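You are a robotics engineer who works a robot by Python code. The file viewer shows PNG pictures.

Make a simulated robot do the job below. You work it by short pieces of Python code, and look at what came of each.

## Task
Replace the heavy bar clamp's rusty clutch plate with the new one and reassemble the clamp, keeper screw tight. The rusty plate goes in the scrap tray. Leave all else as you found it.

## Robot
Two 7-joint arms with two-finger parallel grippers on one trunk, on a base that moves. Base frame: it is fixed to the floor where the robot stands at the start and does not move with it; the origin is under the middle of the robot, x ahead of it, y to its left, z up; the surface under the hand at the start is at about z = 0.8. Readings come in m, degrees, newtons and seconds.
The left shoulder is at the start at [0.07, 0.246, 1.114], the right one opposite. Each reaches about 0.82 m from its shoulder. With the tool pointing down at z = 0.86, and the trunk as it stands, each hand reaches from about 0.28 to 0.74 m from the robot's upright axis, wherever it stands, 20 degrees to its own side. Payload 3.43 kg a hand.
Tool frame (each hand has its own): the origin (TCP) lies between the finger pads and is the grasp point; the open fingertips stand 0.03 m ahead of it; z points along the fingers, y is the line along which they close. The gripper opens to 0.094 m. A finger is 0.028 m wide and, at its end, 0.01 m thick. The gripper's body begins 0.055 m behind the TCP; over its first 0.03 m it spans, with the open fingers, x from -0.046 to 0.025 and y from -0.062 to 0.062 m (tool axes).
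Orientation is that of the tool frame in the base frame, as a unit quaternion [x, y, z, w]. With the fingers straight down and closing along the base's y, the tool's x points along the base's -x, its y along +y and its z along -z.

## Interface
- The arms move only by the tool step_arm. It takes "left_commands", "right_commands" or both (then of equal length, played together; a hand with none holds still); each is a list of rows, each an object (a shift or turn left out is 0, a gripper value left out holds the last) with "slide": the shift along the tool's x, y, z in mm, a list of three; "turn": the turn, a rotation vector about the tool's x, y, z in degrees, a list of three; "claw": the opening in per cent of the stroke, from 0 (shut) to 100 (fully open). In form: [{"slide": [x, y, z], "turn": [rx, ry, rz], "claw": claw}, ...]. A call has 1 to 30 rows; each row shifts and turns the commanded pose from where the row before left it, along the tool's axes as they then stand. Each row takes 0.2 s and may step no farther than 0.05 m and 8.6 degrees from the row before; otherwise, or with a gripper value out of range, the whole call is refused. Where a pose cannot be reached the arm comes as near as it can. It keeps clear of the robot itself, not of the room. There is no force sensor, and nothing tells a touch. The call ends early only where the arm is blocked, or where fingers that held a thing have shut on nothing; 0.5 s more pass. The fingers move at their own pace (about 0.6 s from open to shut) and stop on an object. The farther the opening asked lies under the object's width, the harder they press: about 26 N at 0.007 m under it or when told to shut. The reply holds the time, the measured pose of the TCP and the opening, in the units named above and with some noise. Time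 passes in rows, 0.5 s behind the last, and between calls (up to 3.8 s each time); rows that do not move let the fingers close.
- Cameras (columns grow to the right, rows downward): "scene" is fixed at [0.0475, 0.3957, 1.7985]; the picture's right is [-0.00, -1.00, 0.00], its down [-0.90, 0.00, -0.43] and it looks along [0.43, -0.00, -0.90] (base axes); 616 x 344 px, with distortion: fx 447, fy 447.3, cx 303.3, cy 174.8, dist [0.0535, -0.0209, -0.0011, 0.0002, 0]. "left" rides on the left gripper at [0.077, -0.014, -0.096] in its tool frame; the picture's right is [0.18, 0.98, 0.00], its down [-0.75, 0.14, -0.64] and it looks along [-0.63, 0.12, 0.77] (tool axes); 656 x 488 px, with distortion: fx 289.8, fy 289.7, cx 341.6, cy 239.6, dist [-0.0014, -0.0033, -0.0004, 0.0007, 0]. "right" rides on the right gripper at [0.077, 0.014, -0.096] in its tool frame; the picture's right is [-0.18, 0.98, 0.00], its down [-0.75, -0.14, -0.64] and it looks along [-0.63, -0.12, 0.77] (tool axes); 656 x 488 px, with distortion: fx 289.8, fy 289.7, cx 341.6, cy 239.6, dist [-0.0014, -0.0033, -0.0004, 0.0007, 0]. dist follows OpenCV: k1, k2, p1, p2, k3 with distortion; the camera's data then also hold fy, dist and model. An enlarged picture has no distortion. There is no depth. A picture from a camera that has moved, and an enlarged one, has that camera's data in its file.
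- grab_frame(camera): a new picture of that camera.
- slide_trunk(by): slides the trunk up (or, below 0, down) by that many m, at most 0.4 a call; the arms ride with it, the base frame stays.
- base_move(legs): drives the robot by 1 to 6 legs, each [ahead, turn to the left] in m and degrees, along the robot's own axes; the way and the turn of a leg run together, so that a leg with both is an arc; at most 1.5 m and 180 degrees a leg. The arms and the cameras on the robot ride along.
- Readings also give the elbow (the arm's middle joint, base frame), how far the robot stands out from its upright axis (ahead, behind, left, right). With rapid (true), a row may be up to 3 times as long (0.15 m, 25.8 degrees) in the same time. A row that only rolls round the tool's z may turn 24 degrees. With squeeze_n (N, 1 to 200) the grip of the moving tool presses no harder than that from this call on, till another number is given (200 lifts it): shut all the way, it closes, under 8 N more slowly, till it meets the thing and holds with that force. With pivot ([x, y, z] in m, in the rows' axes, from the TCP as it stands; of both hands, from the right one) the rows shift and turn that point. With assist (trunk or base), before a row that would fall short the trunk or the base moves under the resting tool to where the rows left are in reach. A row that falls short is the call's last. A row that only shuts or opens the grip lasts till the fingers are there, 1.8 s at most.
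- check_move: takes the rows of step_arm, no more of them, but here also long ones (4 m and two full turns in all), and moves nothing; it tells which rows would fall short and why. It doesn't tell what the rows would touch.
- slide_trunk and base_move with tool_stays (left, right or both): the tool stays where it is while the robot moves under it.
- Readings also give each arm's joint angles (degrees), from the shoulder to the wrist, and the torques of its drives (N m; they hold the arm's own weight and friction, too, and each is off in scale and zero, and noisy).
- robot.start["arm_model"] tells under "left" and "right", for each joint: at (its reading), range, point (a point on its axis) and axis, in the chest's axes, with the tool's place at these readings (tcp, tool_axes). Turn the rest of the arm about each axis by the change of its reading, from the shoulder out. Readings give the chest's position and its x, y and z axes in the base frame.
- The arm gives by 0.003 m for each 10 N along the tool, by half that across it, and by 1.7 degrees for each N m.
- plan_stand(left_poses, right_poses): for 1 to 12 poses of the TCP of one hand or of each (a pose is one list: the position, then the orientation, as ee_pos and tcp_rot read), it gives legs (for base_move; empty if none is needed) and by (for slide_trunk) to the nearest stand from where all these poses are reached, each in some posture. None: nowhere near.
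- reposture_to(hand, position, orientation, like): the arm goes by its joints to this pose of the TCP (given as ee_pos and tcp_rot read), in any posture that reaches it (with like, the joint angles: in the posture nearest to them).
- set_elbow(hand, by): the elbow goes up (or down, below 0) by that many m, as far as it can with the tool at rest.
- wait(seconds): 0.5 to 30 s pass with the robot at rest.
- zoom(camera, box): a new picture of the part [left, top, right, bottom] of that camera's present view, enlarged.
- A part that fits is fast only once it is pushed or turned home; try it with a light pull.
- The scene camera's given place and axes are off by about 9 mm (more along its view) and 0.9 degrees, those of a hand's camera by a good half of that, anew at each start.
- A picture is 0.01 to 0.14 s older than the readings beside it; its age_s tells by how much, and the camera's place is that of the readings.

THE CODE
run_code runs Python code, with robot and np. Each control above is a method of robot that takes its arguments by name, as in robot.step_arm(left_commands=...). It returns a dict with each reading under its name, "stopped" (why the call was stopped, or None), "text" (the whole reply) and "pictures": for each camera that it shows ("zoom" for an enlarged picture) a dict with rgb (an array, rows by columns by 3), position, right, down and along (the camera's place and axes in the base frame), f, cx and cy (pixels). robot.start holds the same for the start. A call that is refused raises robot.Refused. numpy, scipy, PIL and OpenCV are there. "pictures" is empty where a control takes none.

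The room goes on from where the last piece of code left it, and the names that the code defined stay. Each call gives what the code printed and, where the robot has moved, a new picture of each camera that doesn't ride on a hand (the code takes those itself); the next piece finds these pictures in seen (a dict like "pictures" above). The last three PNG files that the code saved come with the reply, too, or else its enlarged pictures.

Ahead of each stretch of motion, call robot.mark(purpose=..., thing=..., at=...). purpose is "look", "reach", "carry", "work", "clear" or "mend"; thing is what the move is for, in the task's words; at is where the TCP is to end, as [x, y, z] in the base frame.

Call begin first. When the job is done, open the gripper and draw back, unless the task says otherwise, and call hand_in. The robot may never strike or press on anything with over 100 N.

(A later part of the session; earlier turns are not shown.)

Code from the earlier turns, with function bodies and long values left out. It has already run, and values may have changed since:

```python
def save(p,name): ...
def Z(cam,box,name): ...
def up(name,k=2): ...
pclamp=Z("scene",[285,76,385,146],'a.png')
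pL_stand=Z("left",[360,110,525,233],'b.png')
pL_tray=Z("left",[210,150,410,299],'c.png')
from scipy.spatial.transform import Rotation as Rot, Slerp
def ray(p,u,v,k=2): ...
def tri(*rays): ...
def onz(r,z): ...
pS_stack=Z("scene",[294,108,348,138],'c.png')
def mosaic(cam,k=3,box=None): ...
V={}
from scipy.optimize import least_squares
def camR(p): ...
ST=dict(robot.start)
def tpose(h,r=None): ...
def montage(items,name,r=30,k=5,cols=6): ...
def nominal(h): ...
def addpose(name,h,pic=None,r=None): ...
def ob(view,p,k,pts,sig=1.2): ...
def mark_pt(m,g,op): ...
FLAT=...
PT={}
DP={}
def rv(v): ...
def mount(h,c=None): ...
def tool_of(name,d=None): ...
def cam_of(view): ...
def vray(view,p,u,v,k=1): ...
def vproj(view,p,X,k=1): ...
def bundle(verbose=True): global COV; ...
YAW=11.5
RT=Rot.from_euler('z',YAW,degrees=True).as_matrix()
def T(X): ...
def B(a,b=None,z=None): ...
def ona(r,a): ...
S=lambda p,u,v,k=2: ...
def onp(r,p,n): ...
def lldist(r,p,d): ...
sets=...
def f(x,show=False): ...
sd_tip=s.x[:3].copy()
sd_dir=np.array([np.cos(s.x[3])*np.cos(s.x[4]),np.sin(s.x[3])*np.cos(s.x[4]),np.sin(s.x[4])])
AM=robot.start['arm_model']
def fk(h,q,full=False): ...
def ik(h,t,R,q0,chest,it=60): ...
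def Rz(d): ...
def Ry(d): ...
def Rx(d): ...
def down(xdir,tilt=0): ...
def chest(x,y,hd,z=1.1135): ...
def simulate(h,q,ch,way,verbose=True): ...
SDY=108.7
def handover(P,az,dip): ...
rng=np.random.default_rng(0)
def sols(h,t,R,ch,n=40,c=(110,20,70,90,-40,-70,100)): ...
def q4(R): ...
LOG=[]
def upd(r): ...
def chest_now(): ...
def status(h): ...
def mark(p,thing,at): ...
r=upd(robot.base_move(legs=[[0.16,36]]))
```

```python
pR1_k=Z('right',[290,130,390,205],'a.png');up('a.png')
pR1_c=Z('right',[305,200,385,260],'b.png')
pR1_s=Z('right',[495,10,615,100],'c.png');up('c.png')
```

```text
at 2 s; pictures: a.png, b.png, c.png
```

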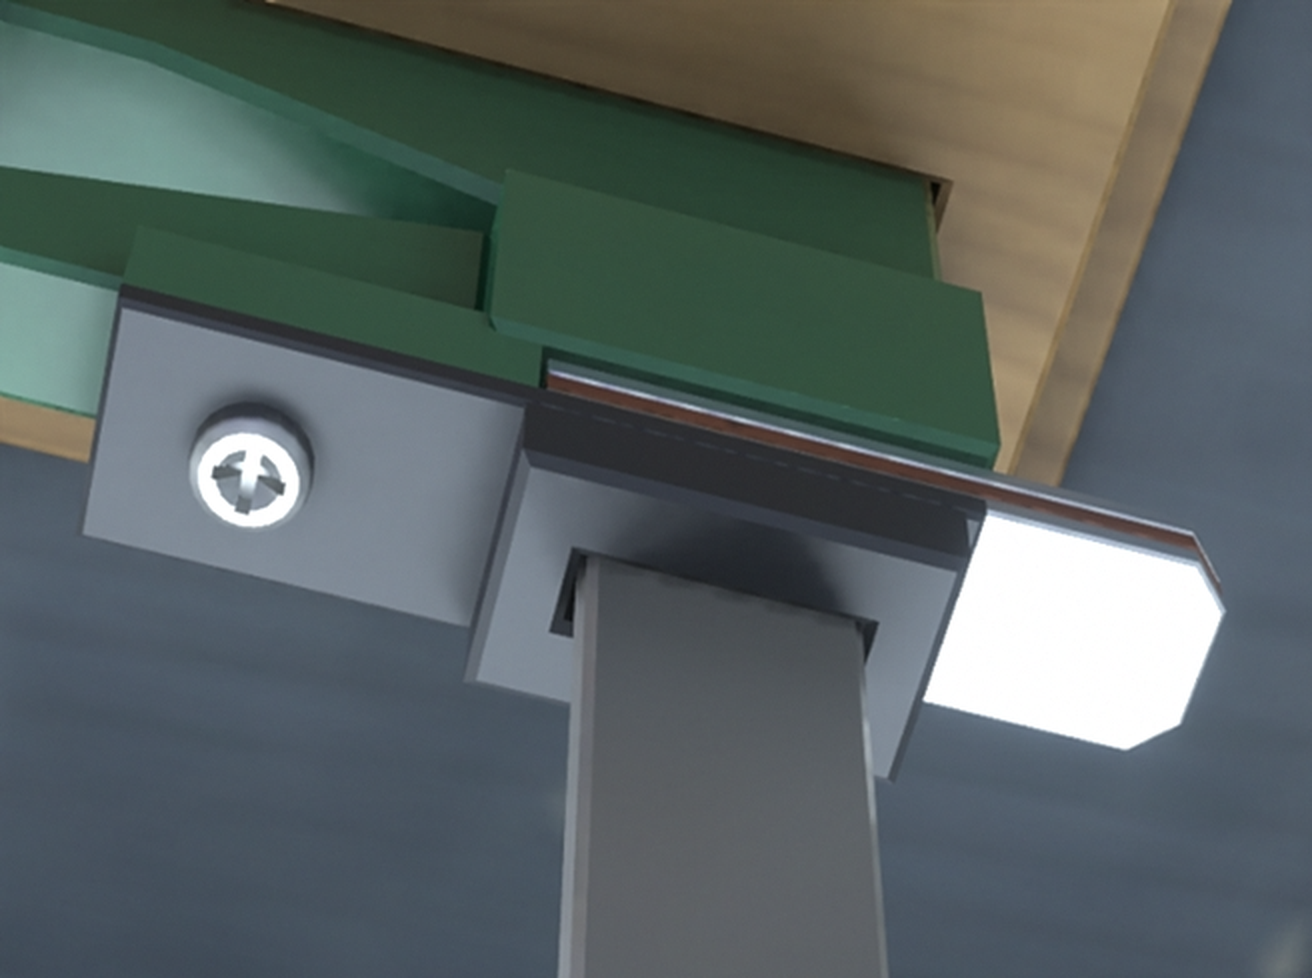

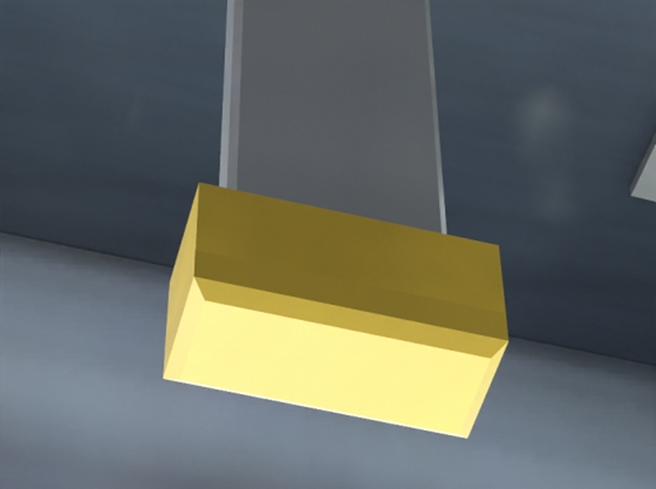

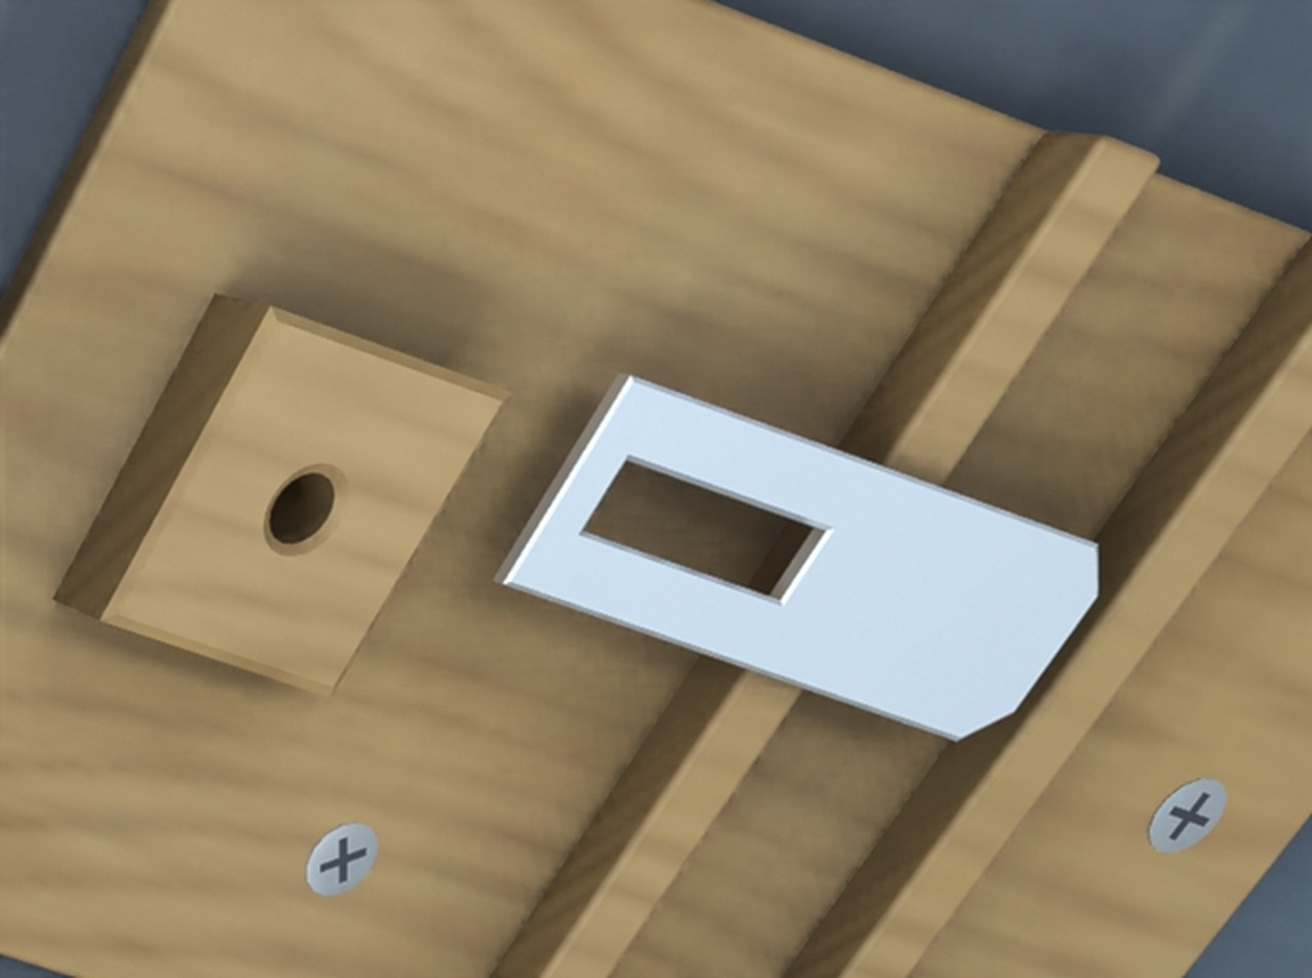

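```python
ob('R1',V['R1'],1,{'cb_s1':(810,257),'cb_s2':(1122.5,345),'cb_nr':(765,219),'cb_nl':(1171,334),'cb_fr':(751,463),'cblk_nr':(775,287),'cblk_nl':(1140,388),'st_fl':(1754,377),'st_nl':(1949,129),'st_fr':(1414,271),'hb_scr':(1482,487),'hb_br':(1301,354),'hb_in_br':(1319,370),'tb_bl':(346,158),'tb_5':(154,432),'r2_n':(1876,96),'r2_f':(1687,358),'r1_f':(1619,336),'r1_n':(1800,66)},1.5)
ob('R1',pR1_s,2,{'st_s1':(1188,815),'st_s2':(342,859),'np_nr':(629,376),'np_fr':(505,584),'np_nl':(1098,545),'np_fl':(958,741),'hole':(305,510)},2)
ob('L0',pL_stand,2,{'hole':(281,567)},2)
ob('L0',pL_tray,2,{'cb_s2':(562,611),'cb_nl':(644,575),'cb_fl':(680,886),'cblk_nl':(600,694),'cblk_fl':(630,891),'hb_br':(898,537),'hb_in_br':(936,566)},2)
ob('L1',V['L1'],1,{'cb_s2':(105,598),'cb_nl':(160,602),'cb_fl':(148,746),'cblk_nl':(96,647),'cblk_fl':(97,739),'hb_br':(313,650),'hb_in_br':(322,670),'st_nr':(441,451),'st_fr':(394,616),'st_nl':(825,651),'st_fl':(745,771),'st_s1':(754,703),'hole':(479.5,594)},1.5)
ob('S',V['S1'],1,{'cb_s1':(891,366.5),'cb_s2':(617,411),'cb_nl':(582,436),'cb_nr':(933,378),'cb_fl':(546,251),'cblk_nl':(594,379),'cblk_nr':(909,327),'hb_br':(463,471),'hb_in_br':(444,463),'hole':(357.5,654.5),'st_fr':(417,561),'sd_hole':(948,555),'sd_tip':(1266,412),'sd_joint':(1243,423)},1.5)
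ob('R1',pR1_k,2,{'k_nr':(120,305),'k_fr':(82,535),'scr':(249,480),'p_nl':(1198,561),'p_en':(1225,611),'p_ef':(1181,724),'p_fl':(1128,749),'ks_nr':(572,548),'ks_nl':(879,622),'ks_fr':(549,632),'kc_nr':(528,465),'kc_nl':(957,571),'kc_fr':(478,680),'kc_fl':(889,777)},2)
ob('S',pS_stack,2,{'scr':(947,159),'p_nl':(150,412),'p_fl':(118,251),'p_en':(106,383),'p_ef':(87,290),'ks_nl':(419,241),'ks_nr':(688,202),'ks_fl':(407,174),'kc_nl':(383,303),'kc_nr':(750,248),'kc_fl':(345,130),'kc_fr':(708,74),'k_nr':(1099,252),'k_fr':(1053,73)},3)
ob('R1',pR1_c,1,{'cap_bnr':(199,183),'cap_bnl':(499,245),'cap_tnr':(194.5,276),'cap_tnl':(508,341),'cap_tfr':(163.5,378),'cap_tfl':(468,438)},1.2)
ob('S',pclamp,2,{'cap_bnl':(385,176),'cap_bnr':(538,153),'cap_tnl':(384,131),'cap_tnr':(541,107)},2)
FLAT[4]=['cb_fr','cb_nr','cb_s1','cb_s2','cb_nl','cb_fl']; FLAT[7]=['tb_bl','hb_bl','hb_br']
FLAT+=[['p_nl','p_en','p_ef','p_fl'],['ks_nr','ks_nl','ks_fr','ks_fl','kc_nr','kc_nl','kc_fr','kc_fl'],['cap_tnr','cap_tnl','cap_tfr','cap_tfl']]
bundle()
def show(pre):
    for n in PT:
        if n.startswith(pre): print(n,T(PT[n]).round(1),end='; ')
    print()
show(('cap','k','p_','scr','np','hole','sd','st_s','cb_','r1','r2')); print({k:(v*[1e3,1e3,1e3,57,57,57]).round(2) for k,v in DP.items()})
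```

```text
cost 52.4 dof 240 bad []
left [ 2.74  0.09 -6.76  0.11 -0.28  0.41] +- [0.12 0.36 0.76 0.1  0.06 0.05]
right [ 3.69  0.24 10.52 -0.17  0.3  -0.47] +- [0.13 0.35 0.72 0.11 0.06 0.05]
scene [-1.57  7.8  -0.19  0.66 -1.04 -0.98] +- [1.07 1.55 0.88 0.1  0.07 0.04]
g [ 13.79  29.98   1.04  24.8  -64.68  21.63  39.48]
sd_tip [578.7 -34.9 807.3]; sd_joint [572.8 -20.2 809.5]; sd_hole [519.9 146.1 832.3]; st_s1 [526.4 558.6 805.8]; st_s2 [556.5 463.6 805.8]; np_fr [526.8 455.3 818.2]; np_nr [506.9 455.1 818.2]; np_nl [506.8 516.2 818.2]; np_fl [526.8 516.3 818.2]; r2_n [476.7 528.5 814.6]; r2_f [576.2 528.9 814.8]; r1_n [476.7 493.6 814.7]; r1_f [575.9 493.7 814.7]; k_fr [692.4 197.4 909.2]; k_nr [670.2 197.3 909.3]; cb_fr [736.  123.9 809.7]; cb_nr [626.5 123.8 809.7]; cb_s1 [636.4 143.6 809.8]; cb_s2 [636.7 283.2 809.8]; cb_nl [626.3 303.6 809.6]; hole [526.4 428.3 819.8]; cb_fl [736.2 302.8 809.7]; scr [681.4 210.9 913.1]; p_nl [671.3 295.8 905.1]; p_en [675.4 299.9 905.2]; p_ef [687.4 299.9 905.2]; p_fl [691.2 295.9 905.2]; ks_nr [677.4 239.1 919.3]; ks_nl [677.5 266.8 919.3]; ks_fr [685.8 239.1 919.3]; kc_nr [670.9 233.7 919.2]; kc_nl [671.  271.9 919.3]; kc_fr [692.  234.1 919.3]; kc_fl [692.1 272.1 919.4]; ks_fl [685.8 266.6 919.3]; cap_bnr [ 674.1  236.8 1019.3]; cap_bnl [ 674.3  270.  1018.8]; cap_tnr [ 674.5  237.  1034.3]; cap_tnl [ 674.7  270.1 1034.2]; cap_tfr [ 688.6  237.  1034.2]; cap_tfl [ 688.7  270.1 1034.2]; 
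{'L0': array([-0.19,  0.13,  0.08,  0.01, -0.03, -0.07]), 'R0': array([ 0.25,  0.09, -0.08, -0.04,  0.  , -0.02]), 'L1': array([ 0.02,  0.03,  0.08,  0.  , -0.02,  0.02]), 'R1': array([-0.07, -0.25, -0.07, -0.04,  0.04,  0.  ])}
at 2 s; pictures: none, as the robot has not moved
```

```python
CMD={'left':tool_of('L1'),'right':tool_of('R1')}
CLAW={'left':100.,'right':100.}
def ang(A,B_): return np.degrees(np.linalg.norm(Rot.from_matrix(A.T@B_).as_rotvec()))
def dense(start,way,v=45.,w=8.2,blend=0.8):
    """way: list of (pos,R[,v]); gives a smooth path sampled evenly in rows"""
    P=[start[0]];Q=[start[1]];s=[0]
    for wp in way:
        vv=wp[2] if len(wp)>2 else v
        s.append(s[-1]+max(np.linalg.norm(wp[0]-P[-1])*1e3/vv,ang(Q[-1],wp[1])/w,1e-3));P.append(wp[0]);Q.append(wp[1])
    s=np.array(s);P=np.array(P); N=int(s[-1]*40)+41; u=np.linspace(0,s[-1],N)
    X=np.stack([np.interp(u,s,P[:,i]) for i in range(3)],1); q=Slerp(s,Rot.from_matrix(Q))(u).as_quat()
    for i in range(1,N):
        if q[i]@q[i-1]<0: q[i]*=-1
    if len(way)>1 and blend>0:
        m=int(min(blend,s[1],s[-1]-s[-2])/(u[1]))
        if m>1:
            ker=np.hanning(2*m+1);ker/=ker.sum()
            def sm(A):
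                A=np.vstack([2*A[0]-A[m:0:-1],A,2*A[-1]-A[-2:-m-2:-1]]); return np.stack([np.convolve(A[:,i],ker,'valid') for i in range(A.shape[1])],1)
            X=sm(X);q=sm(q)
    return X,q,s[-1]
def prof(n):
    wv=np.minimum(np.minimum(np.arange(n)+1,n-np.arange(n))/2.5,1); return wv
def nrows(L):
    n=1
    while prof(n).sum()/prof(n).max()<L: n+=1
    return n
def rows_of(start,path,n,claw=None,claw0=None,cspan=(0,1)):
    X,q,L=path; c=np.cumsum(prof(n))/prof(n).sum()*(len(X)-1); t,R=start; rows=[]; idx=np.arange(len(X))
    for i,ci in enumerate(c):
        t2=np.array([np.interp(ci,idx,X[:,j]) for j in range(3)]); R2=Rot.from_quat([np.interp(ci,idx,q[:,j]) for j in range(4)]).as_matrix()
        row={'slide':(R.T@(t2-t)*1e3).round(4).tolist(),'turn':np.degrees(Rot.from_matrix(R.T@R2).as_rotvec()).round(4).tolist()}
        if claw is not None and (i+1)/n>cspan[0]: row['claw']=float(claw)
        rows.append(row); t,R=t2,R2
    return rows
def apply(pose,rows):
    t,R=pose
    for r in rows:
        t=t+R@np.array(r.get('slide',[0,0,0]))/1e3; R=R@rv(np.radians(r.get('turn',[0,0,0])))
    return t,R
def plan(left=None,right=None,cl=None,cr=None,v=45.,w=8.2,blend=0.8,cl_from=0,cr_from=0,nmin=1):
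    D={h:dense(CMD[h],wy,v,w,blend) for h,wy in (('left',left),('right',right)) if wy}
    n=max([nrows(d[2]) for d in D.values()]+[nmin])
    return {h:rows_of(CMD[h],d,n,cl if h=='left' else cr,cspan=(cl_from if h=='left' else cr_from,1)) for h,d in D.items()}
def err(h):
    t,R=tpose(h); return T(t-CMD[h][0]),np.degrees(Rot.from_matrix(R@CMD[h][1].T).as_rotvec())@RT
def run(rows,quiet=False,**kw):
    n=len(next(iter(rows.values())))
    for i in range(0,n,30):
        r=upd(robot.step_arm(**{h+'_commands':rw[i:i+30] for h,rw in rows.items()},**kw))
        for h,rw in rows.items(): CMD[h]=apply(CMD[h],rw[i:i+30])
        extra=[l for l in r['text'].split('\n') if not l.startswith(('left_','right_','chest','stands','robot x','trunk tr','t:'))]
        if extra: print(extra)
        if r['stopped']: print('STOPPED',r['stopped']); break
    LOG[-1]['cmd']={h:CMD[h] for h in CMD}
    if not quiet or r['stopped']:
        for h in rows:
            status(h); e=err(h); print('   err mm',e[0].round(2),'deg',e[1].round(2),'t',ST['t'],'chest z',ST['chest position'][2])
    if r['stopped']: raise RuntimeError(r['stopped'])
    return r
def check(rows):
    r=robot.check_move(**{h+'_commands':rw[:30] for h,rw in rows.items()}); print(len(next(iter(rows.values()))),'rows:',r['text'])
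def pct(mm): return mm/94*100
# screwdriver pick
sd_ax=sd_tip+sd_dir*0.112+B(0.4,-0.4,0)
R_pick=down(SDY,-2.5); print(T(sd_ax),T(R_pick[:,0]),T(sd_dir))
p_pick=sd_ax-R_pick[:,2]*0.0205
tH,(pLh,RLh),(pRh,RRh)=handover(B(540,280,1000),90,45)
ch=chest_now()
simulate('left',ST['left_joint angles'],ch,[('mid',B(470,260,960),down(140)),('pick',p_pick,R_pick),('up',p_pick+[0,0,.08],R_pick),('mid',B(500,170,960),down(190,20)),('hand',pLh,RLh),('mid',B(560,330,1090),down(180,10)),('cap',B(680,253,1055),down(90))])
for ro in (90,-90):
    print(T((RRh@Rz(ro))[:,0])); simulate('right',ST['right_joint angles'],ch,[('wait',pRh-tH*0.24,RRh@Rz(ro)),('hand',pRh,RRh@Rz(ro))])
rows=plan(left=[(B(480,220,950),down(132)),(p_pick+[0,0,.045],R_pick)],cl=pct(52),right=[(pRh-tH*0.24,RRh@Rz(90))],cr=pct(58),blend=2.5)
check(rows)
```

```text
[543.0609  71.3242 812.039 ] [-320.3078  946.3087   43.6194] [-319.8642  946.4665   43.4523]
left mid [164.  -5.  26. 122.   8. -48. -22.] err 65.4 elbow [ 228.  280. 1382.]
left pick [124. -22.  47.  90. -28. -55.  -4.] err 0.0 elbow [ 375.  248. 1244.]
left up [139. -20.  50.  92. -11. -60. -12.] err 0.0 elbow [ 337.  237. 1300.]
left mid [170. -13.  42. 126. -12. -25.  52.] err 0.0 elbow [ 215.  222. 1383.]
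left hand [124.  42.  52.  98.   2. -76. -66.] err 0.0 elbow [ 226.  514. 1227.]
left mid [161.  10.  26. 100.  -0. -68.  24.] err 0.0 elbow [ 207.  350. 1378.]
left cap [127.  -4.  47.  56.  -4. -98. -44.] err 0.0 elbow [ 354.  331. 1269.]
[-1000.     0.    -0.]
right wait [168.  62.  52. 126. -20. -66.  98.] err 0.0 elbow [ 470. -380. 1261.]
right hand [153.  15.  40. 120.   2. -11.  52.] err 0.0 elbow [ 483. -168. 1356.]
[1000.   -0.   -0.]
right wait [157.  65.  64. 126. -24. -70. -76.] err 0.0 elbow [ 490. -378. 1241.]
right hand [141.  26.  51. 120. -56. -21. -75.] err 0.0 elbow [ 535. -198. 1311.]
15 rows: left hand would fall short: row 3, 4, 5, 6, 7 (row 3: the arm would meet the robot's body; short by 0.041 m and 8.0 degrees; another posture of the arm reaches the last pose; with assist the robot looks for a place from which the rows are in reach)
at 2 s; pictures: scene
```

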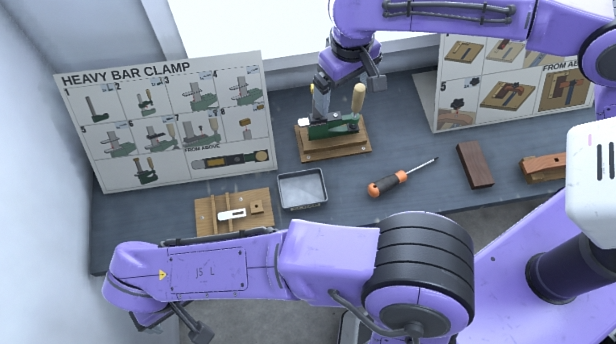

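```python
def handover(P,az,dip):
    t=RT@np.array([np.cos(np.radians(az))*np.cos(np.radians(dip)),np.sin(np.radians(az))*np.cos(np.radians(dip)),-np.sin(np.radians(dip))])
    RL=down(az+180,-dip)
    return t,(P-RL[:,2]*0.0205,RL),(P-t*0.055,down(az+180,90-dip)@Rz(90))
for P,az,dip in [((560,290,1010),90,50),((560,300,1020),80,55),((550,300,1030),90,60)]:
    tH,(pLh,RLh),(pRh,RRh)=handover(B(P),az,dip); print(P,az,dip)
    simulate('left',ST['left_joint angles'],ch,[('m0',B(450,460,1020),down(175)),('mid',B(525,230,940),down(135)),('pick',p_pick,R_pick),('up',p_pick+[0,0,.06],R_pick),('mid',B(500,200,950),down(190,20)),('hand',pLh,RLh),('mid',B(580,380,1090),down(180,10)),('cap',B(680,253,1055),down(90))])
    simulate('right',ST['right_joint angles'],ch,[('wait',B(590,70,1210),RRh),('pre',pRh-tH*0.09,RRh),('hand',pRh,RRh),('screw',B(681,211,1100),down(130))])
```

```text
(560, 290, 1010) 90 50
left m0 [165.  -5.  -8. 113.  26. -63. -25.] err 0.0 elbow [ 218.  292. 1385.]
left mid [157. -16.  26. 109.  18. -50. -30.] err 0.0 elbow [ 276.  241. 1355.]
left pick [125. -22.  47.  90. -27. -55.  -5.] err 0.0 elbow [ 375.  246. 1245.]
left up [136. -21.  49.  92. -14. -58. -10.] err 0.0 elbow [ 347.  238. 1288.]
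left mid [170. -14.  37. 128.  -5. -21.  39.] err 0.0 elbow [ 218.  219. 1382.]
left hand [143.   0.   3.  91.  73. -95.  78.] err 0.0 elbow [ 296.  351. 1327.]
left mid [162.  -9.   5.  93.  31. -69.  -3.] err 0.0 elbow [ 244.  274. 1375.]
left cap [134. -13.  29.  56.  15. -93. -55.] err 0.0 elbow [ 349.  288. 1287.]
right wait [168.  55.  46. 116. -13. -71.  89.] err 0.0 elbow [ 470. -358. 1287.]
right pre [164.  23.  38. 117.   2. -36.  66.] err 0.0 elbow [ 449. -225. 1371.]
right hand [155.   9.  38. 112.  12. -23.  51.] err 0.0 elbow [ 464. -142. 1365.]
right screw [146. -14.  17.  65.  30. -94. 124.] err 0.0 elbow [ 451.  -31. 1329.]
(560, 300, 1020) 80 55
left m0 [165.  -5.  -8. 113.  26. -63. -25.] err 0.0 elbow [ 218.  292. 1385.]
left mid [157. -16.  26. 109.  18. -50. -30.] err 0.0 elbow [ 276.  241. 1355.]
left pick [125. -22.  47.  90. -27. -55.  -5.] err 0.0 elbow [ 375.  246. 1245.]
left up [136. -21.  49.  92. -14. -58. -10.] err 0.0 elbow [ 347.  238. 1288.]
left mid [170. -14.  37. 128.  -5. -21.  39.] err 0.0 elbow [ 218.  219. 1382.]
left hand [ 136.    2.    5.   81.   75. -110.   82.] err 0.0 elbow [ 313.  371. 1302.]
left mid [162. -10.   4.  93.  32. -69.  -4.] err 0.0 elbow [ 245.  270. 1374.]
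left cap [134. -14.  28.  56.  17. -93. -56.] err 0.0 elbow [ 349.  286. 1288.]
right wait [168.  52.  48. 116. -18. -74. 105.] err 0.0 elbow [ 466. -349. 1300.]
right pre [166.  16.  43. 113.  -7. -41.  91.] err 0.0 elbow [ 428. -198. 1384.]
right hand [161.  -0.  38. 108.   9. -27.  72.] err 0.0 elbow [ 421. -112. 1379.]
right screw [146. -14.  18.  65.  29. -94. 125.] err 0.0 elbow [ 454.  -33. 1329.]
(550, 300, 1030) 90 60
left m0 [165.  -5.  -8. 113.  26. -63. -25.] err 0.0 elbow [ 218.  292. 1385.]
left mid [157. -16.  26. 109.  18. -50. -30.] err 0.0 elbow [ 276.  241. 1355.]
left pick [125. -22.  47.  90. -27. -55.  -5.] err 0.0 elbow [ 375.  246. 1245.]
left up [136. -21.  49.  92. -14. -58. -10.] err 0.0 elbow [ 347.  238. 1288.]
left mid [170. -14.  37. 128.  -5. -21.  39.] err 0.0 elbow [ 218.  219. 1382.]
left hand [ 141.    9.    6.   90.   74. -101.   81.] err 0.0 elbow [ 283.  391. 1318.]
left mid [161.  -7.   7.  93.  28. -69.  -1.] err 0.0 elbow [ 241.  282. 1376.]
left cap [133. -12.  31.  56.  13. -93. -54.] err 0.0 elbow [ 349.  293. 1286.]
right wait [168.  47.  46. 111.  -8. -80.  92.] err 0.0 elbow [ 464. -331. 1316.]
right pre [165.  11.  41. 103.  10. -54.  76.] err 0.0 elbow [ 423. -171. 1386.]
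right hand [160.  -3.  36. 102.  21. -41.  62.] err 0.0 elbow [ 417. -100. 1377.]
right screw [146. -15.  16.  65.  32. -94. 124.] err 0.0 elbow [ 448.  -28. 1328.]
at 2 s; pictures: none, as the robot has not moved
```

```python
tH,(pLh,RLh),(pRh,RRh)=handover(B(560,290,1020),90,55)
rows=plan(left=[(B(460,470,1010),down(175)),(B(530,230,930),down(135)),(p_pick+[0,0,.045],R_pick)],cl=pct(52),right=[(B(600,80,1210),RRh)],cr=pct(58),blend=2.5)
check(rows)
```

```text
16 rows: every row is in reach
at 2 s; pictures: scene
```

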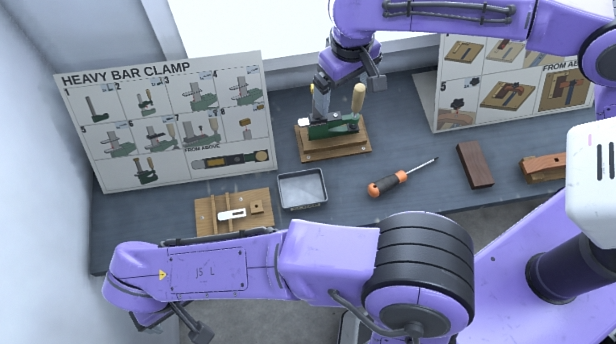

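```python
rl=plan(left=[(B(460,470,1010),down(175)),(B(530,230,930),down(135)),(p_pick+[0,0,.045],R_pick)],cl=pct(52),blend=2.5)['left']
rr=plan(right=[(B(615,70,1225),RRh)],cr=pct(58),nmin=10)['right']
def pad(rw,n,front=0): return [{} for _ in range(front)]+rw+[{} for _ in range(n-len(rw)-front)]
Zr=lambda: {'slide':[0,0,0],'turn':[0,0,0]}
def pad(rw,n,front=0): return [Zr() for _ in range(front)]+rw+[Zr() for _ in range(n-len(rw)-front)]
rows={'left':rl,'right':pad(rr,len(rl))}
c=robot.check_move(left_commands=rows['left'],right_commands=rows['right']); print(c['text'])
if 'every row' in c['text']:
    mark('reach','screwdriver',p_pick)
    run(rows)
    V['L2']=mosaic('left',box=(110,0,546,320)); addpose('L2','left',V['L2']); save(V['L2'],'a.png')
    V['R2']=mosaic('right',box=(0,0,656,320)); addpose('R2','right',V['R2']); save(V['R2'],'b.png')
```

```text
every row is in reach
["left hand out of reach, approached as far as the arm can: row 15 (row 15: the arm would meet the robot's body; short by 0.023 m and 4.0 degrees)", "left joints allow a turn about the tool's z of: [210.0, 0.0]", "right joints allow a turn about the tool's z of: [80.0, -310.0]"]
left T [539.1 109.5 890. ] x [-0.424  0.905  0.033] z [-0.011  0.031 -0.999] open 52.5 q [135.9, -15.9, 46.4, 96.7, -17.4, -55.3, -6.9] tq [12.7, 8.09, 3.31, -4.56, -0.16, 0.1, -0.07]
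   err mm [-4.29 39.05 12.48] deg [-0.48 -0.41  6.41] t 6.2 chest z 1.1135
right T [ 614.    71.4 1225. ] x [-1.    -0.003  0.001] z [-0.003  0.573 -0.819] open 58.1 q [169.4, 46.2, 40.8, 107.1, -4.2, -76.5, 83.7] tq [8.73, -3.99, 5.86, -6.18, 0.12, 0.56, -0.09]
   err mm [-1.03  1.43  0.  ] deg [-0.02  0.05  0.19] t 6.2 chest z 1.1135
at 6 s; pictures: scene, a.png, b.png
```

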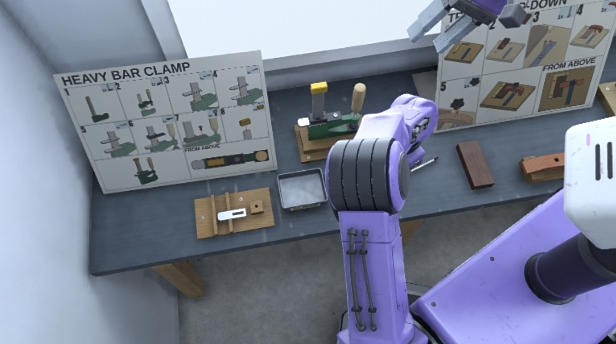

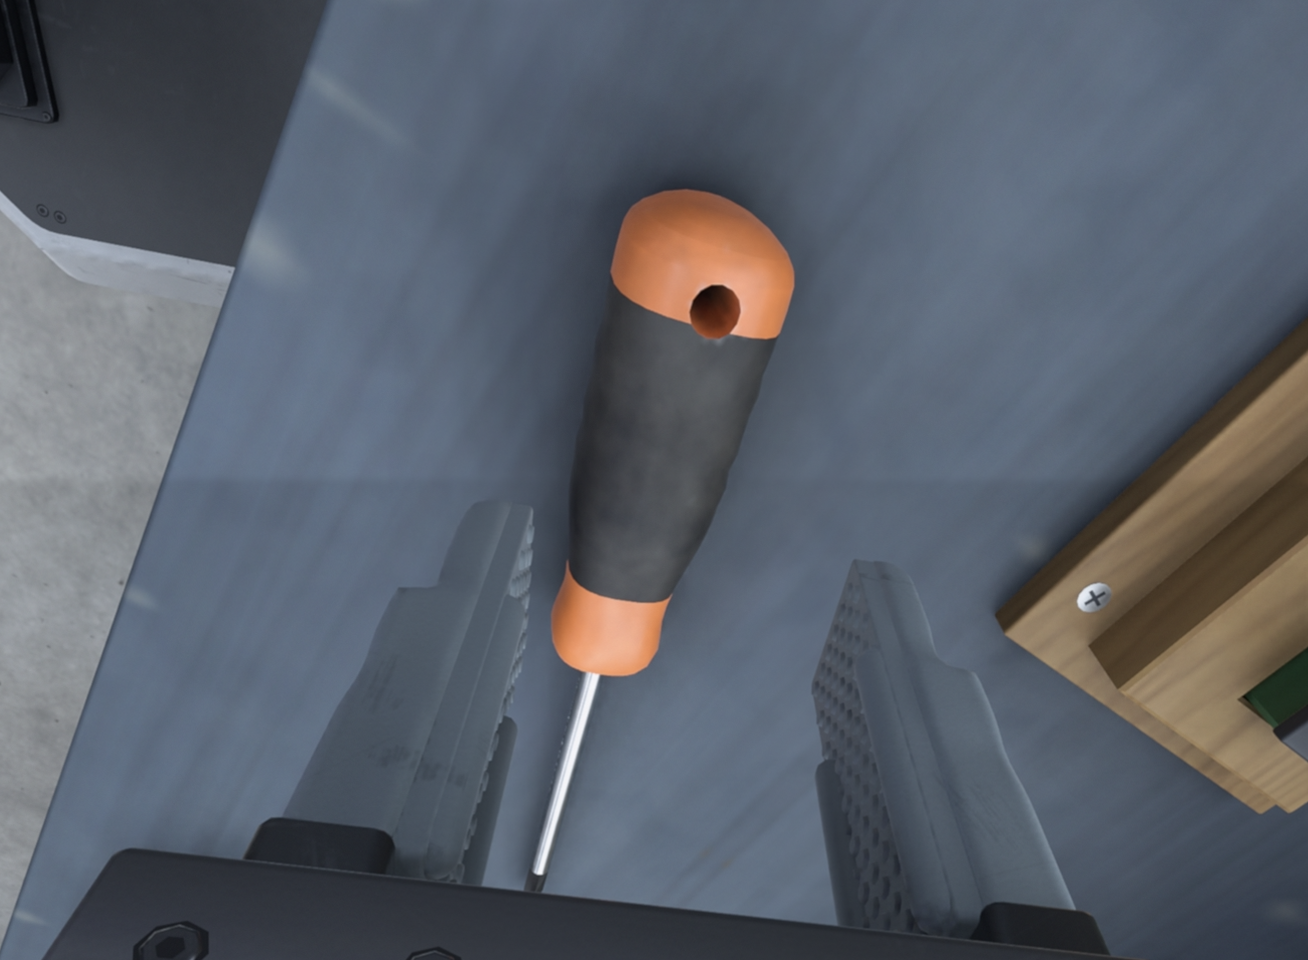

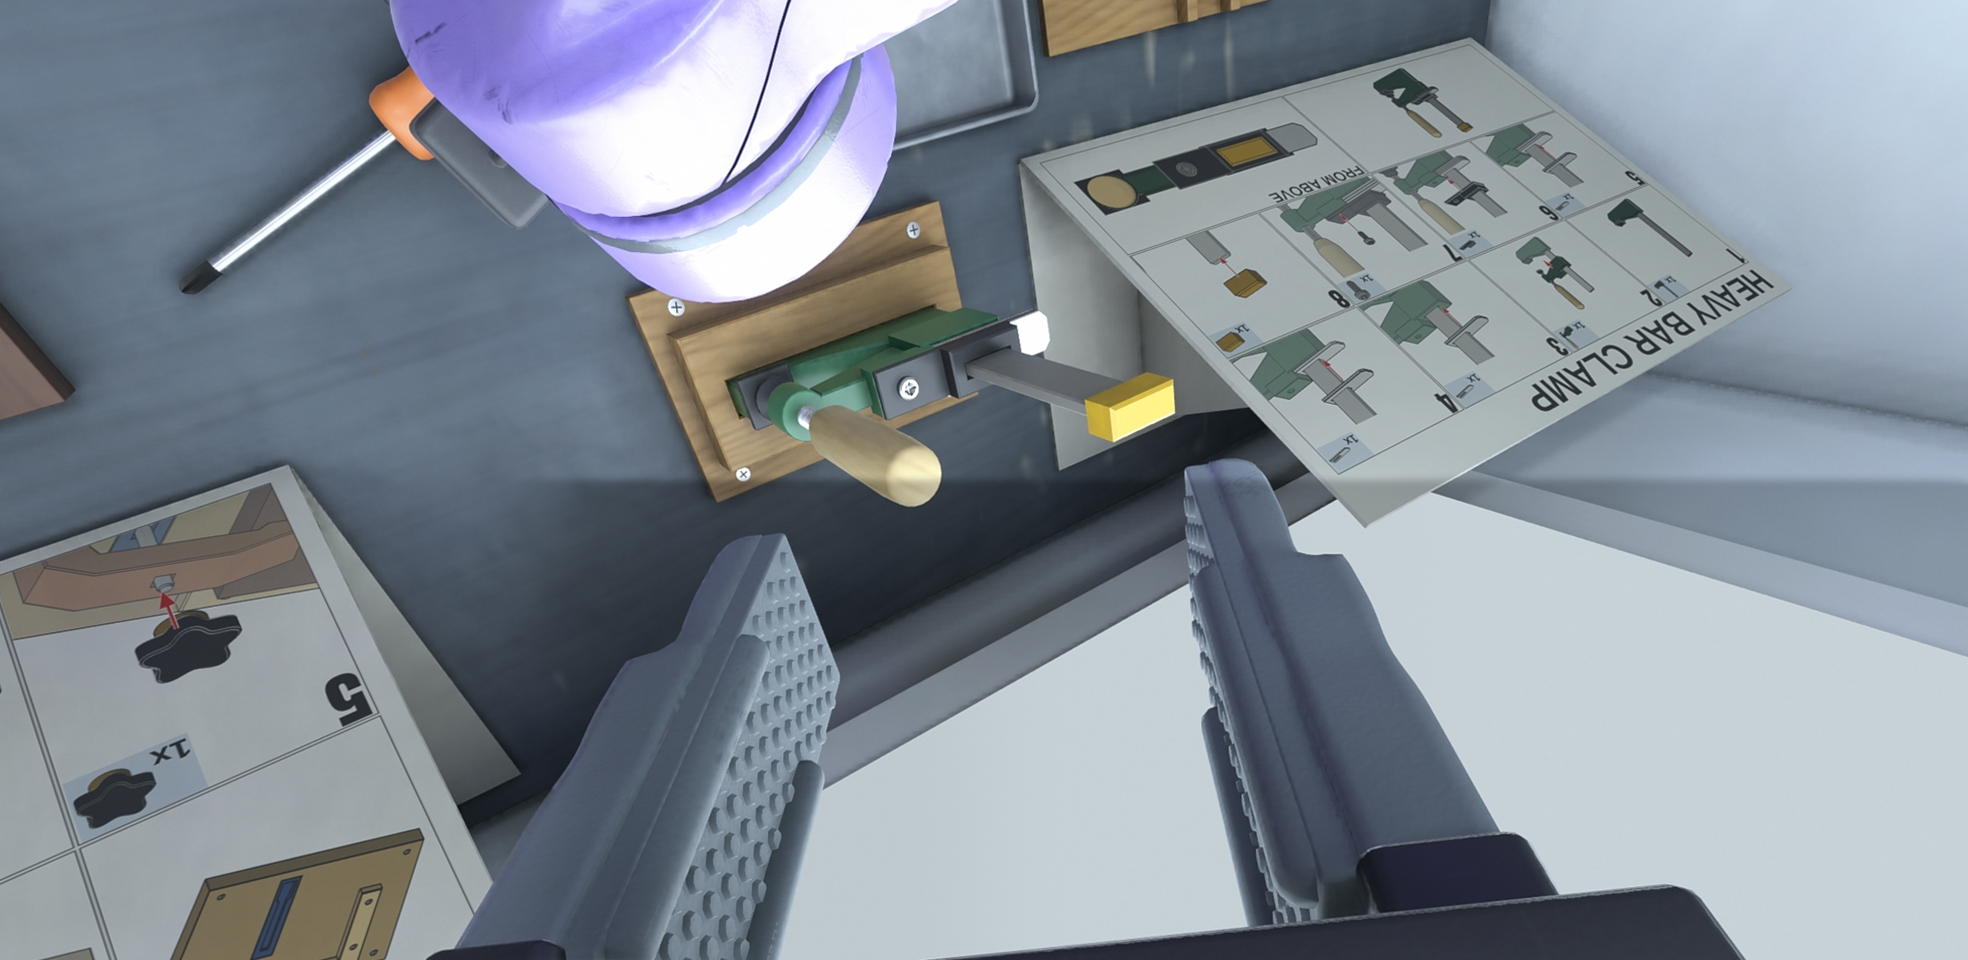

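```python
ob('L2',V['L2'],1,{'cb_s1':(1094.5,598),'cb_nr':(1005,631),'cb_fr':(1262,813),'sd_hole':(715,311),'cblk_nr':(1120,690),'@L2:f++':(856,560),'@L2:f+-':(811,690),'@L2:f-+':(533.5,507)},1.5)
ob('R2',V['R2'],1,{'cb_s1':(676.5,307),'cb_s2':(913.5,230),'cb_nr':(627,298),'cb_nl':(939,201),'cb_fr':(717,501),'sd_tip':(181,291),'sd_joint':(214,268),'scr':(909,390),'tb_bl':(289,465),'tb_5':(380,716),'tb_x':(76,848),'hb_br':(1021,160),'hb_in_br':(1036,162),'hb_bl':(1471,38),'hb_scr':(1187,169),'st_fr':(1048,56),'cap_bnr':(1084.5,399),'cap_tfr':(1112,442),'cap_tfl':(1175,413.5),'@R2:f-+':(783,532),'@R2:f--':(839.5,675),'@R2:f++':(1184.5,466.5)},1.5)
bundle(); show(('sd','scr','cap'))
def sync(h,name): CMD[h]=tool_of(name)
sync('left','L2');sync('right','R2')
sets+=[[vray('L2',V['L2'],u,v) for u,v in [(531,872),(558,770),(585,673),(552,625),(560,588),(568,560),(570,490),(580,420),(595,350),(610,290),(613,255)]],[vray('L2',V['L2'],u,v) for u,v in [(546,876),(574,773),(601,676),(659,640),(665,612),(672,595),(710,520),(737,445),(760,380),(780,335),(793,295)]]]
s=least_squares(f,np.r_[PT['sd_tip'],np.radians(120),0.05,0.003,[0.016]*8]); f(s.x,True)
print(T(s.x[:3]),np.degrees(s.x[3])-YAW,np.degrees(s.x[4]),s.x[5:]*1e3,s.cost)
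rows=plan(left=[(p_pick+[0,0,.025],R_pick),(p_pick,R_pick,20)]); check(rows)
rows=plan(left=[(p_pick,R_pick,20)]); check(rows)
```

```text
cost 68.9 dof 300 bad [('L2', '@L2:f+-', np.float64(2.7))]
left [ 2.69  0.07 -6.38  0.15 -0.27  0.4 ] +- [0.11 0.28 0.51 0.08 0.05 0.05]
right [ 3.7   0.18 10.92 -0.19  0.32 -0.49] +- [0.11 0.26 0.49 0.07 0.05 0.04]
scene [-1.33  7.5   0.12  0.64 -1.06 -0.99] +- [0.94 1.11 0.79 0.07 0.06 0.04]
g [ 13.78  29.95   0.87  24.58 -64.35  21.63  39.48]
sd_tip [578.6 -34.7 807.1]; sd_joint [573.2 -20.1 808.8]; sd_hole [520.  146.4 831.8]; scr [681.6 211.  912.6]; cap_bnr [ 673.8  236.9 1019.4]; cap_bnl [ 674.3  270.  1018.7]; cap_tnr [ 674.3  237.  1034.4]; cap_tnl [ 674.5  270.1 1034.3]; cap_tfr [ 688.3  237.  1034.4]; cap_tfl [ 688.4  270.1 1034.4]; 
(13 -2.6) (46 -2.3) (90 -2.1) (103 -12.7) (113 -13.8) (125 -13.3) (143 -15.8) (160 -16.8) (175 -16.4) (184 -16.7) (191 -17.3) 
(12 2.3) (47 2.2) (91 2.2) (105 13.5) (113 13.3) (122 12.9) (140 16.0) (156 16.6) (172 16.4) (181 16.6) (189 17.1) 
(15 -2.5) (60 -2.4) (102 -2.5) (106 -13.6) (112 -13.9) (120 -12.9) (127 -13.2) (145 -16.4) (162 -16.9) (178 -16.8) (190 -16.6) (195 -17.0) 
(16 2.6) (62 2.7) (103 2.9) (111 13.8) (117 12.3) (128 13.0) (142 15.9) (156 16.9) (174 16.7) (190 17.5) (198 17.1) 
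(12 -2.3) (58 -2.4) (94 -2.1) (106 -12.9) (117 -13.0) (125 -12.6) (142 -15.5) (158 -16.6) (173 -16.5) (184 -16.2) (190 -16.9) 
(12 2.6) (59 2.2) (94 2.0) (111 13.2) (119 12.5) (124 12.8) (145 15.6) (163 15.9) (177 16.1) (186 17.0) (194 16.8) 
[578.5582 -33.9606 806.8482] 108.66937180162854 2.384693358525979 [ 2.3788 13.4644 12.5413 14.5694 16.9028 16.4189 16.5195 17.1755 16.7454] 3.535204688097801
4 rows: every row is in reach
6 rows: every row is in reach
at 6 s; pictures: scene
```

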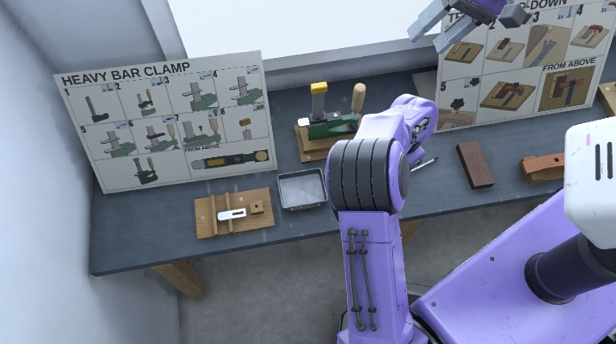

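```python
sd_tip=s.x[:3].copy(); sd_dir=np.array([np.cos(s.x[3])*np.cos(s.x[4]),np.sin(s.x[3])*np.cos(s.x[4]),np.sin(s.x[4])])
sd_ax=sd_tip+sd_dir*0.113; R_pick=down(108.67,-2.4); p_pick=sd_ax-R_pick[:,2]*0.0195
_run=run
def run(rows,quiet=False,**kw):
    n=len(next(iter(rows.values())))
    for i in range(0,n,30):
        r=upd(robot.step_arm(**{h+'_commands':rw[i:i+30] for h,rw in rows.items()},**kw))
        for h,rw in rows.items(): CMD[h]=apply(CMD[h],rw[i:i+30])
        extra=[l for l in r['text'].split('\n') if not l.startswith(('left_','right_','chest','stands','robot x','trunk tr','t:')) and 'joints allow' not in l]
        if extra: print(extra)
        bad=r['stopped'] or ('out of reach' in r['text'] and 'short')
        LOG[-1]['cmd']={h:CMD[h] for h in CMD}
        if bad: break
    if not quiet or bad:
        for h in rows:
            status(h); e=err(h); print('   err mm',e[0].round(2),'deg',e[1].round(2),'t',ST['t'],'chest z',ST['chest position'][2])
    if bad: raise RuntimeError(bad)
    return r
def grip(h,c,**kw): return run({h:[{'claw':float(c)}]},**kw)
mark('reach','screwdriver',p_pick)
run(plan(left=[(p_pick+[0,0,.028],R_pick,30),(p_pick,R_pick,15)]),assist='trunk')
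if np.linalg.norm(err('left')[0])<3:
    grip('left',0)
save(robot.grab_frame(camera='left')['pictures']['left'],'a.png')
```

```text
left T [541.4  71.9 833.6] x [-0.321  0.946  0.043] z [-0.011  0.042 -0.999] open 52.5 q [119.8, -17.9, 50.9, 89.7, -35.4, -59.4, 2.0] tq [13.28, 5.54, 4.39, -3.65, -0.15, 0.14, 0.04]
   err mm [-1.27 -0.32  2.57] deg [ 0.12 -0.13  0.08] t 7.9 chest z 1.1136
left T [541.2  72.  833.1] x [-0.321  0.946  0.043] z [-0.011  0.042 -0.999] open 26.6 q [119.9, -17.9, 50.8, 89.7, -35.4, -59.3, 1.9] tq [13.69, 5.23, 5.02, -3.67, 0.02, 0.11, 0.04]
   err mm [-1.45 -0.18  2.07] deg [ 0.12 -0.13  0.08] t 8.7 chest z 1.1136
at 9 s; pictures: scene, a.png
```

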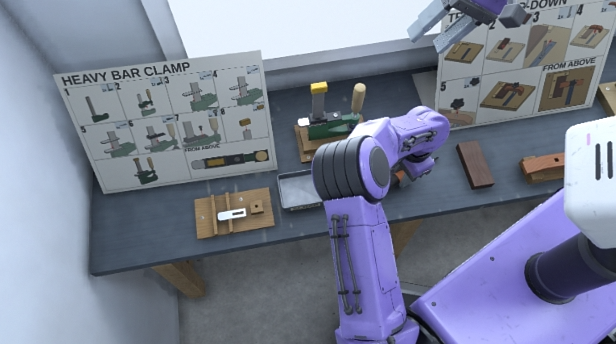

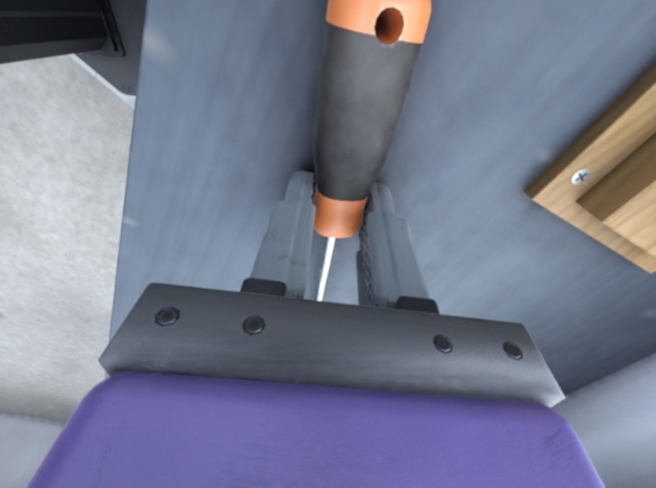

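```python
V['L3']=mosaic('left',box=(220,0,438,320)); addpose('L3','left',V['L3'])
PICK=tool_of('L3')
pLh=B(560,290,1020)-RLh[:,2]*0.0215
rl=plan(left=[(CMD['left'][0]+B(0,12,40),R_pick,25),(B(515,215,950),down(185,-15)),(pLh,RLh)],blend=2.0)['left']
rr=plan(right=[(pRh-tH*0.082,RRh)],v=30)['right']
rows={'left':rl,'right':pad(rr,len(rl),len(rl)-len(rr))}
c=robot.check_move(left_commands=rows['left'],right_commands=rows['right']); print(len(rl),len(rr),c['text'])
if 'every row' in c['text']:
    mark('carry','screwdriver',pLh)
    run(rows)
    V['L4']=mosaic('left',box=(110,0,546,320)); addpose('L4','left',V['L4']); save(V['L4'],'a.png')
    V['R4']=mosaic('right',box=(110,0,546,320)); addpose('R4','right',V['R4']); save(V['R4'],'b.png')
```

```text
24 8 every row is in reach
left T [ 559.3  308.4 1033.5] x [ 0.001 -0.572  0.821] z [ 0.003 -0.821 -0.572] open 26.6 q [136.0, 24.1, 25.1, 89.5, 44.2, -85.8, 90.4] tq [17.03, -0.63, 5.32, -4.54, 0.72, 0.12, -0.06]
   err mm [-0.69  0.77  1.17] deg [-0.14 -0.05  0.16] t 14.2 chest z 1.1122
right T [ 560.8  211.9 1132.8] x [-1.     0.003  0.001] z [ 0.001  0.575 -0.818] open 58.1 q [148.5, 30.3, 56.8, 110.2, -25.4, -52.0, 96.7] tq [11.91, 1.05, 6.29, -6.14, -0.07, 0.56, -0.09]
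   err mm [0.81 0.53 0.58] deg [ 0.09  0.03 -0.18] t 14.2 chest z 1.1122
at 14 s; pictures: scene, a.png, b.png
```

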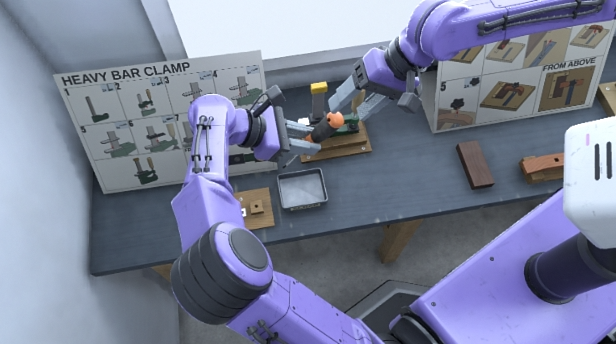

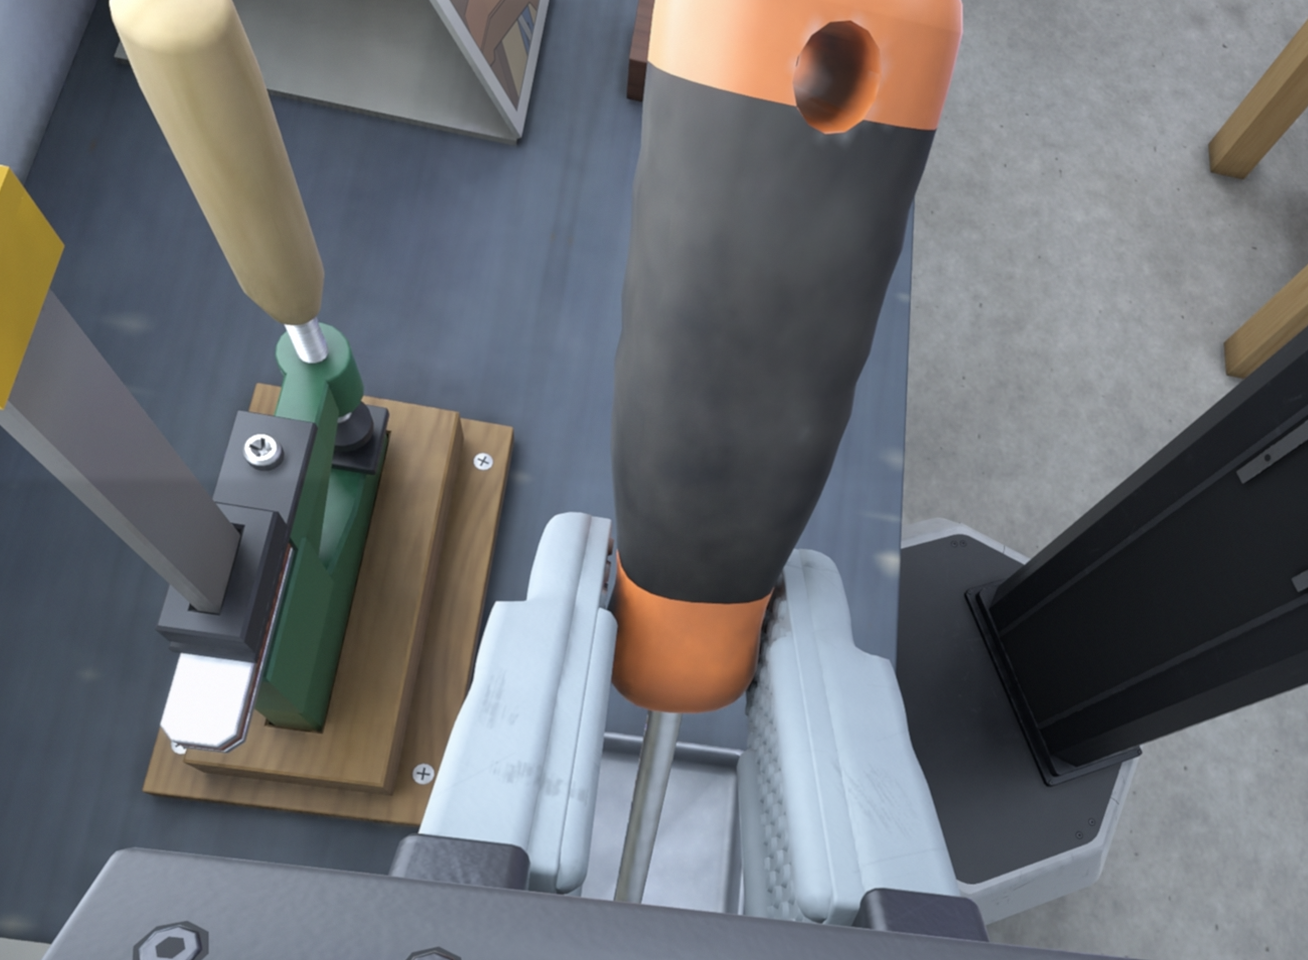

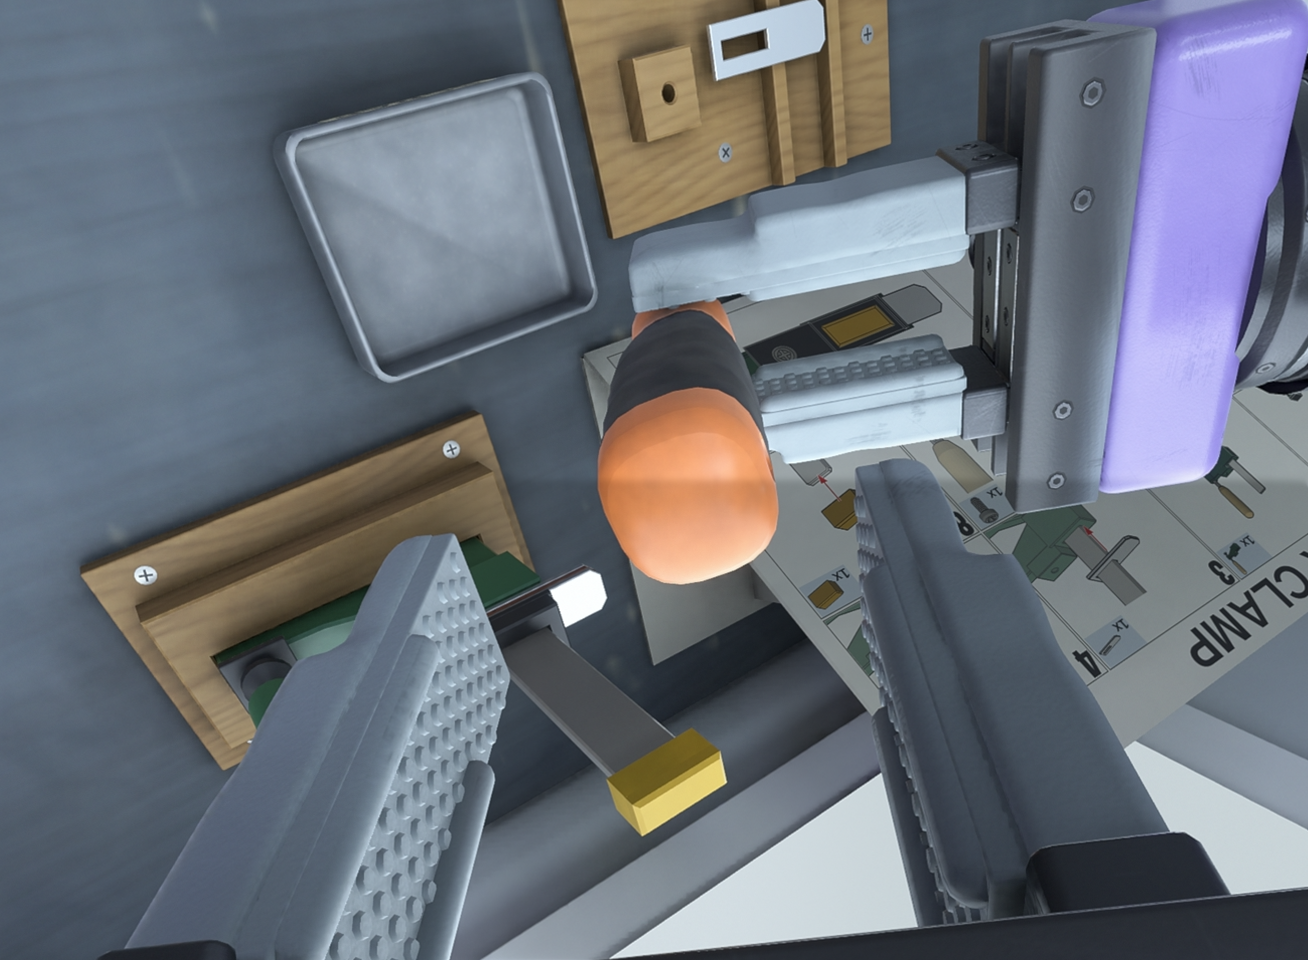

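```python
pS4=Z('scene',[245,85,385,180],'a.png');up('a.png')
pL4_k=Z('left',[140,125,320,260],'b.png');up('b.png')
```

```text
at 14 s; pictures: a.png, b.png
```

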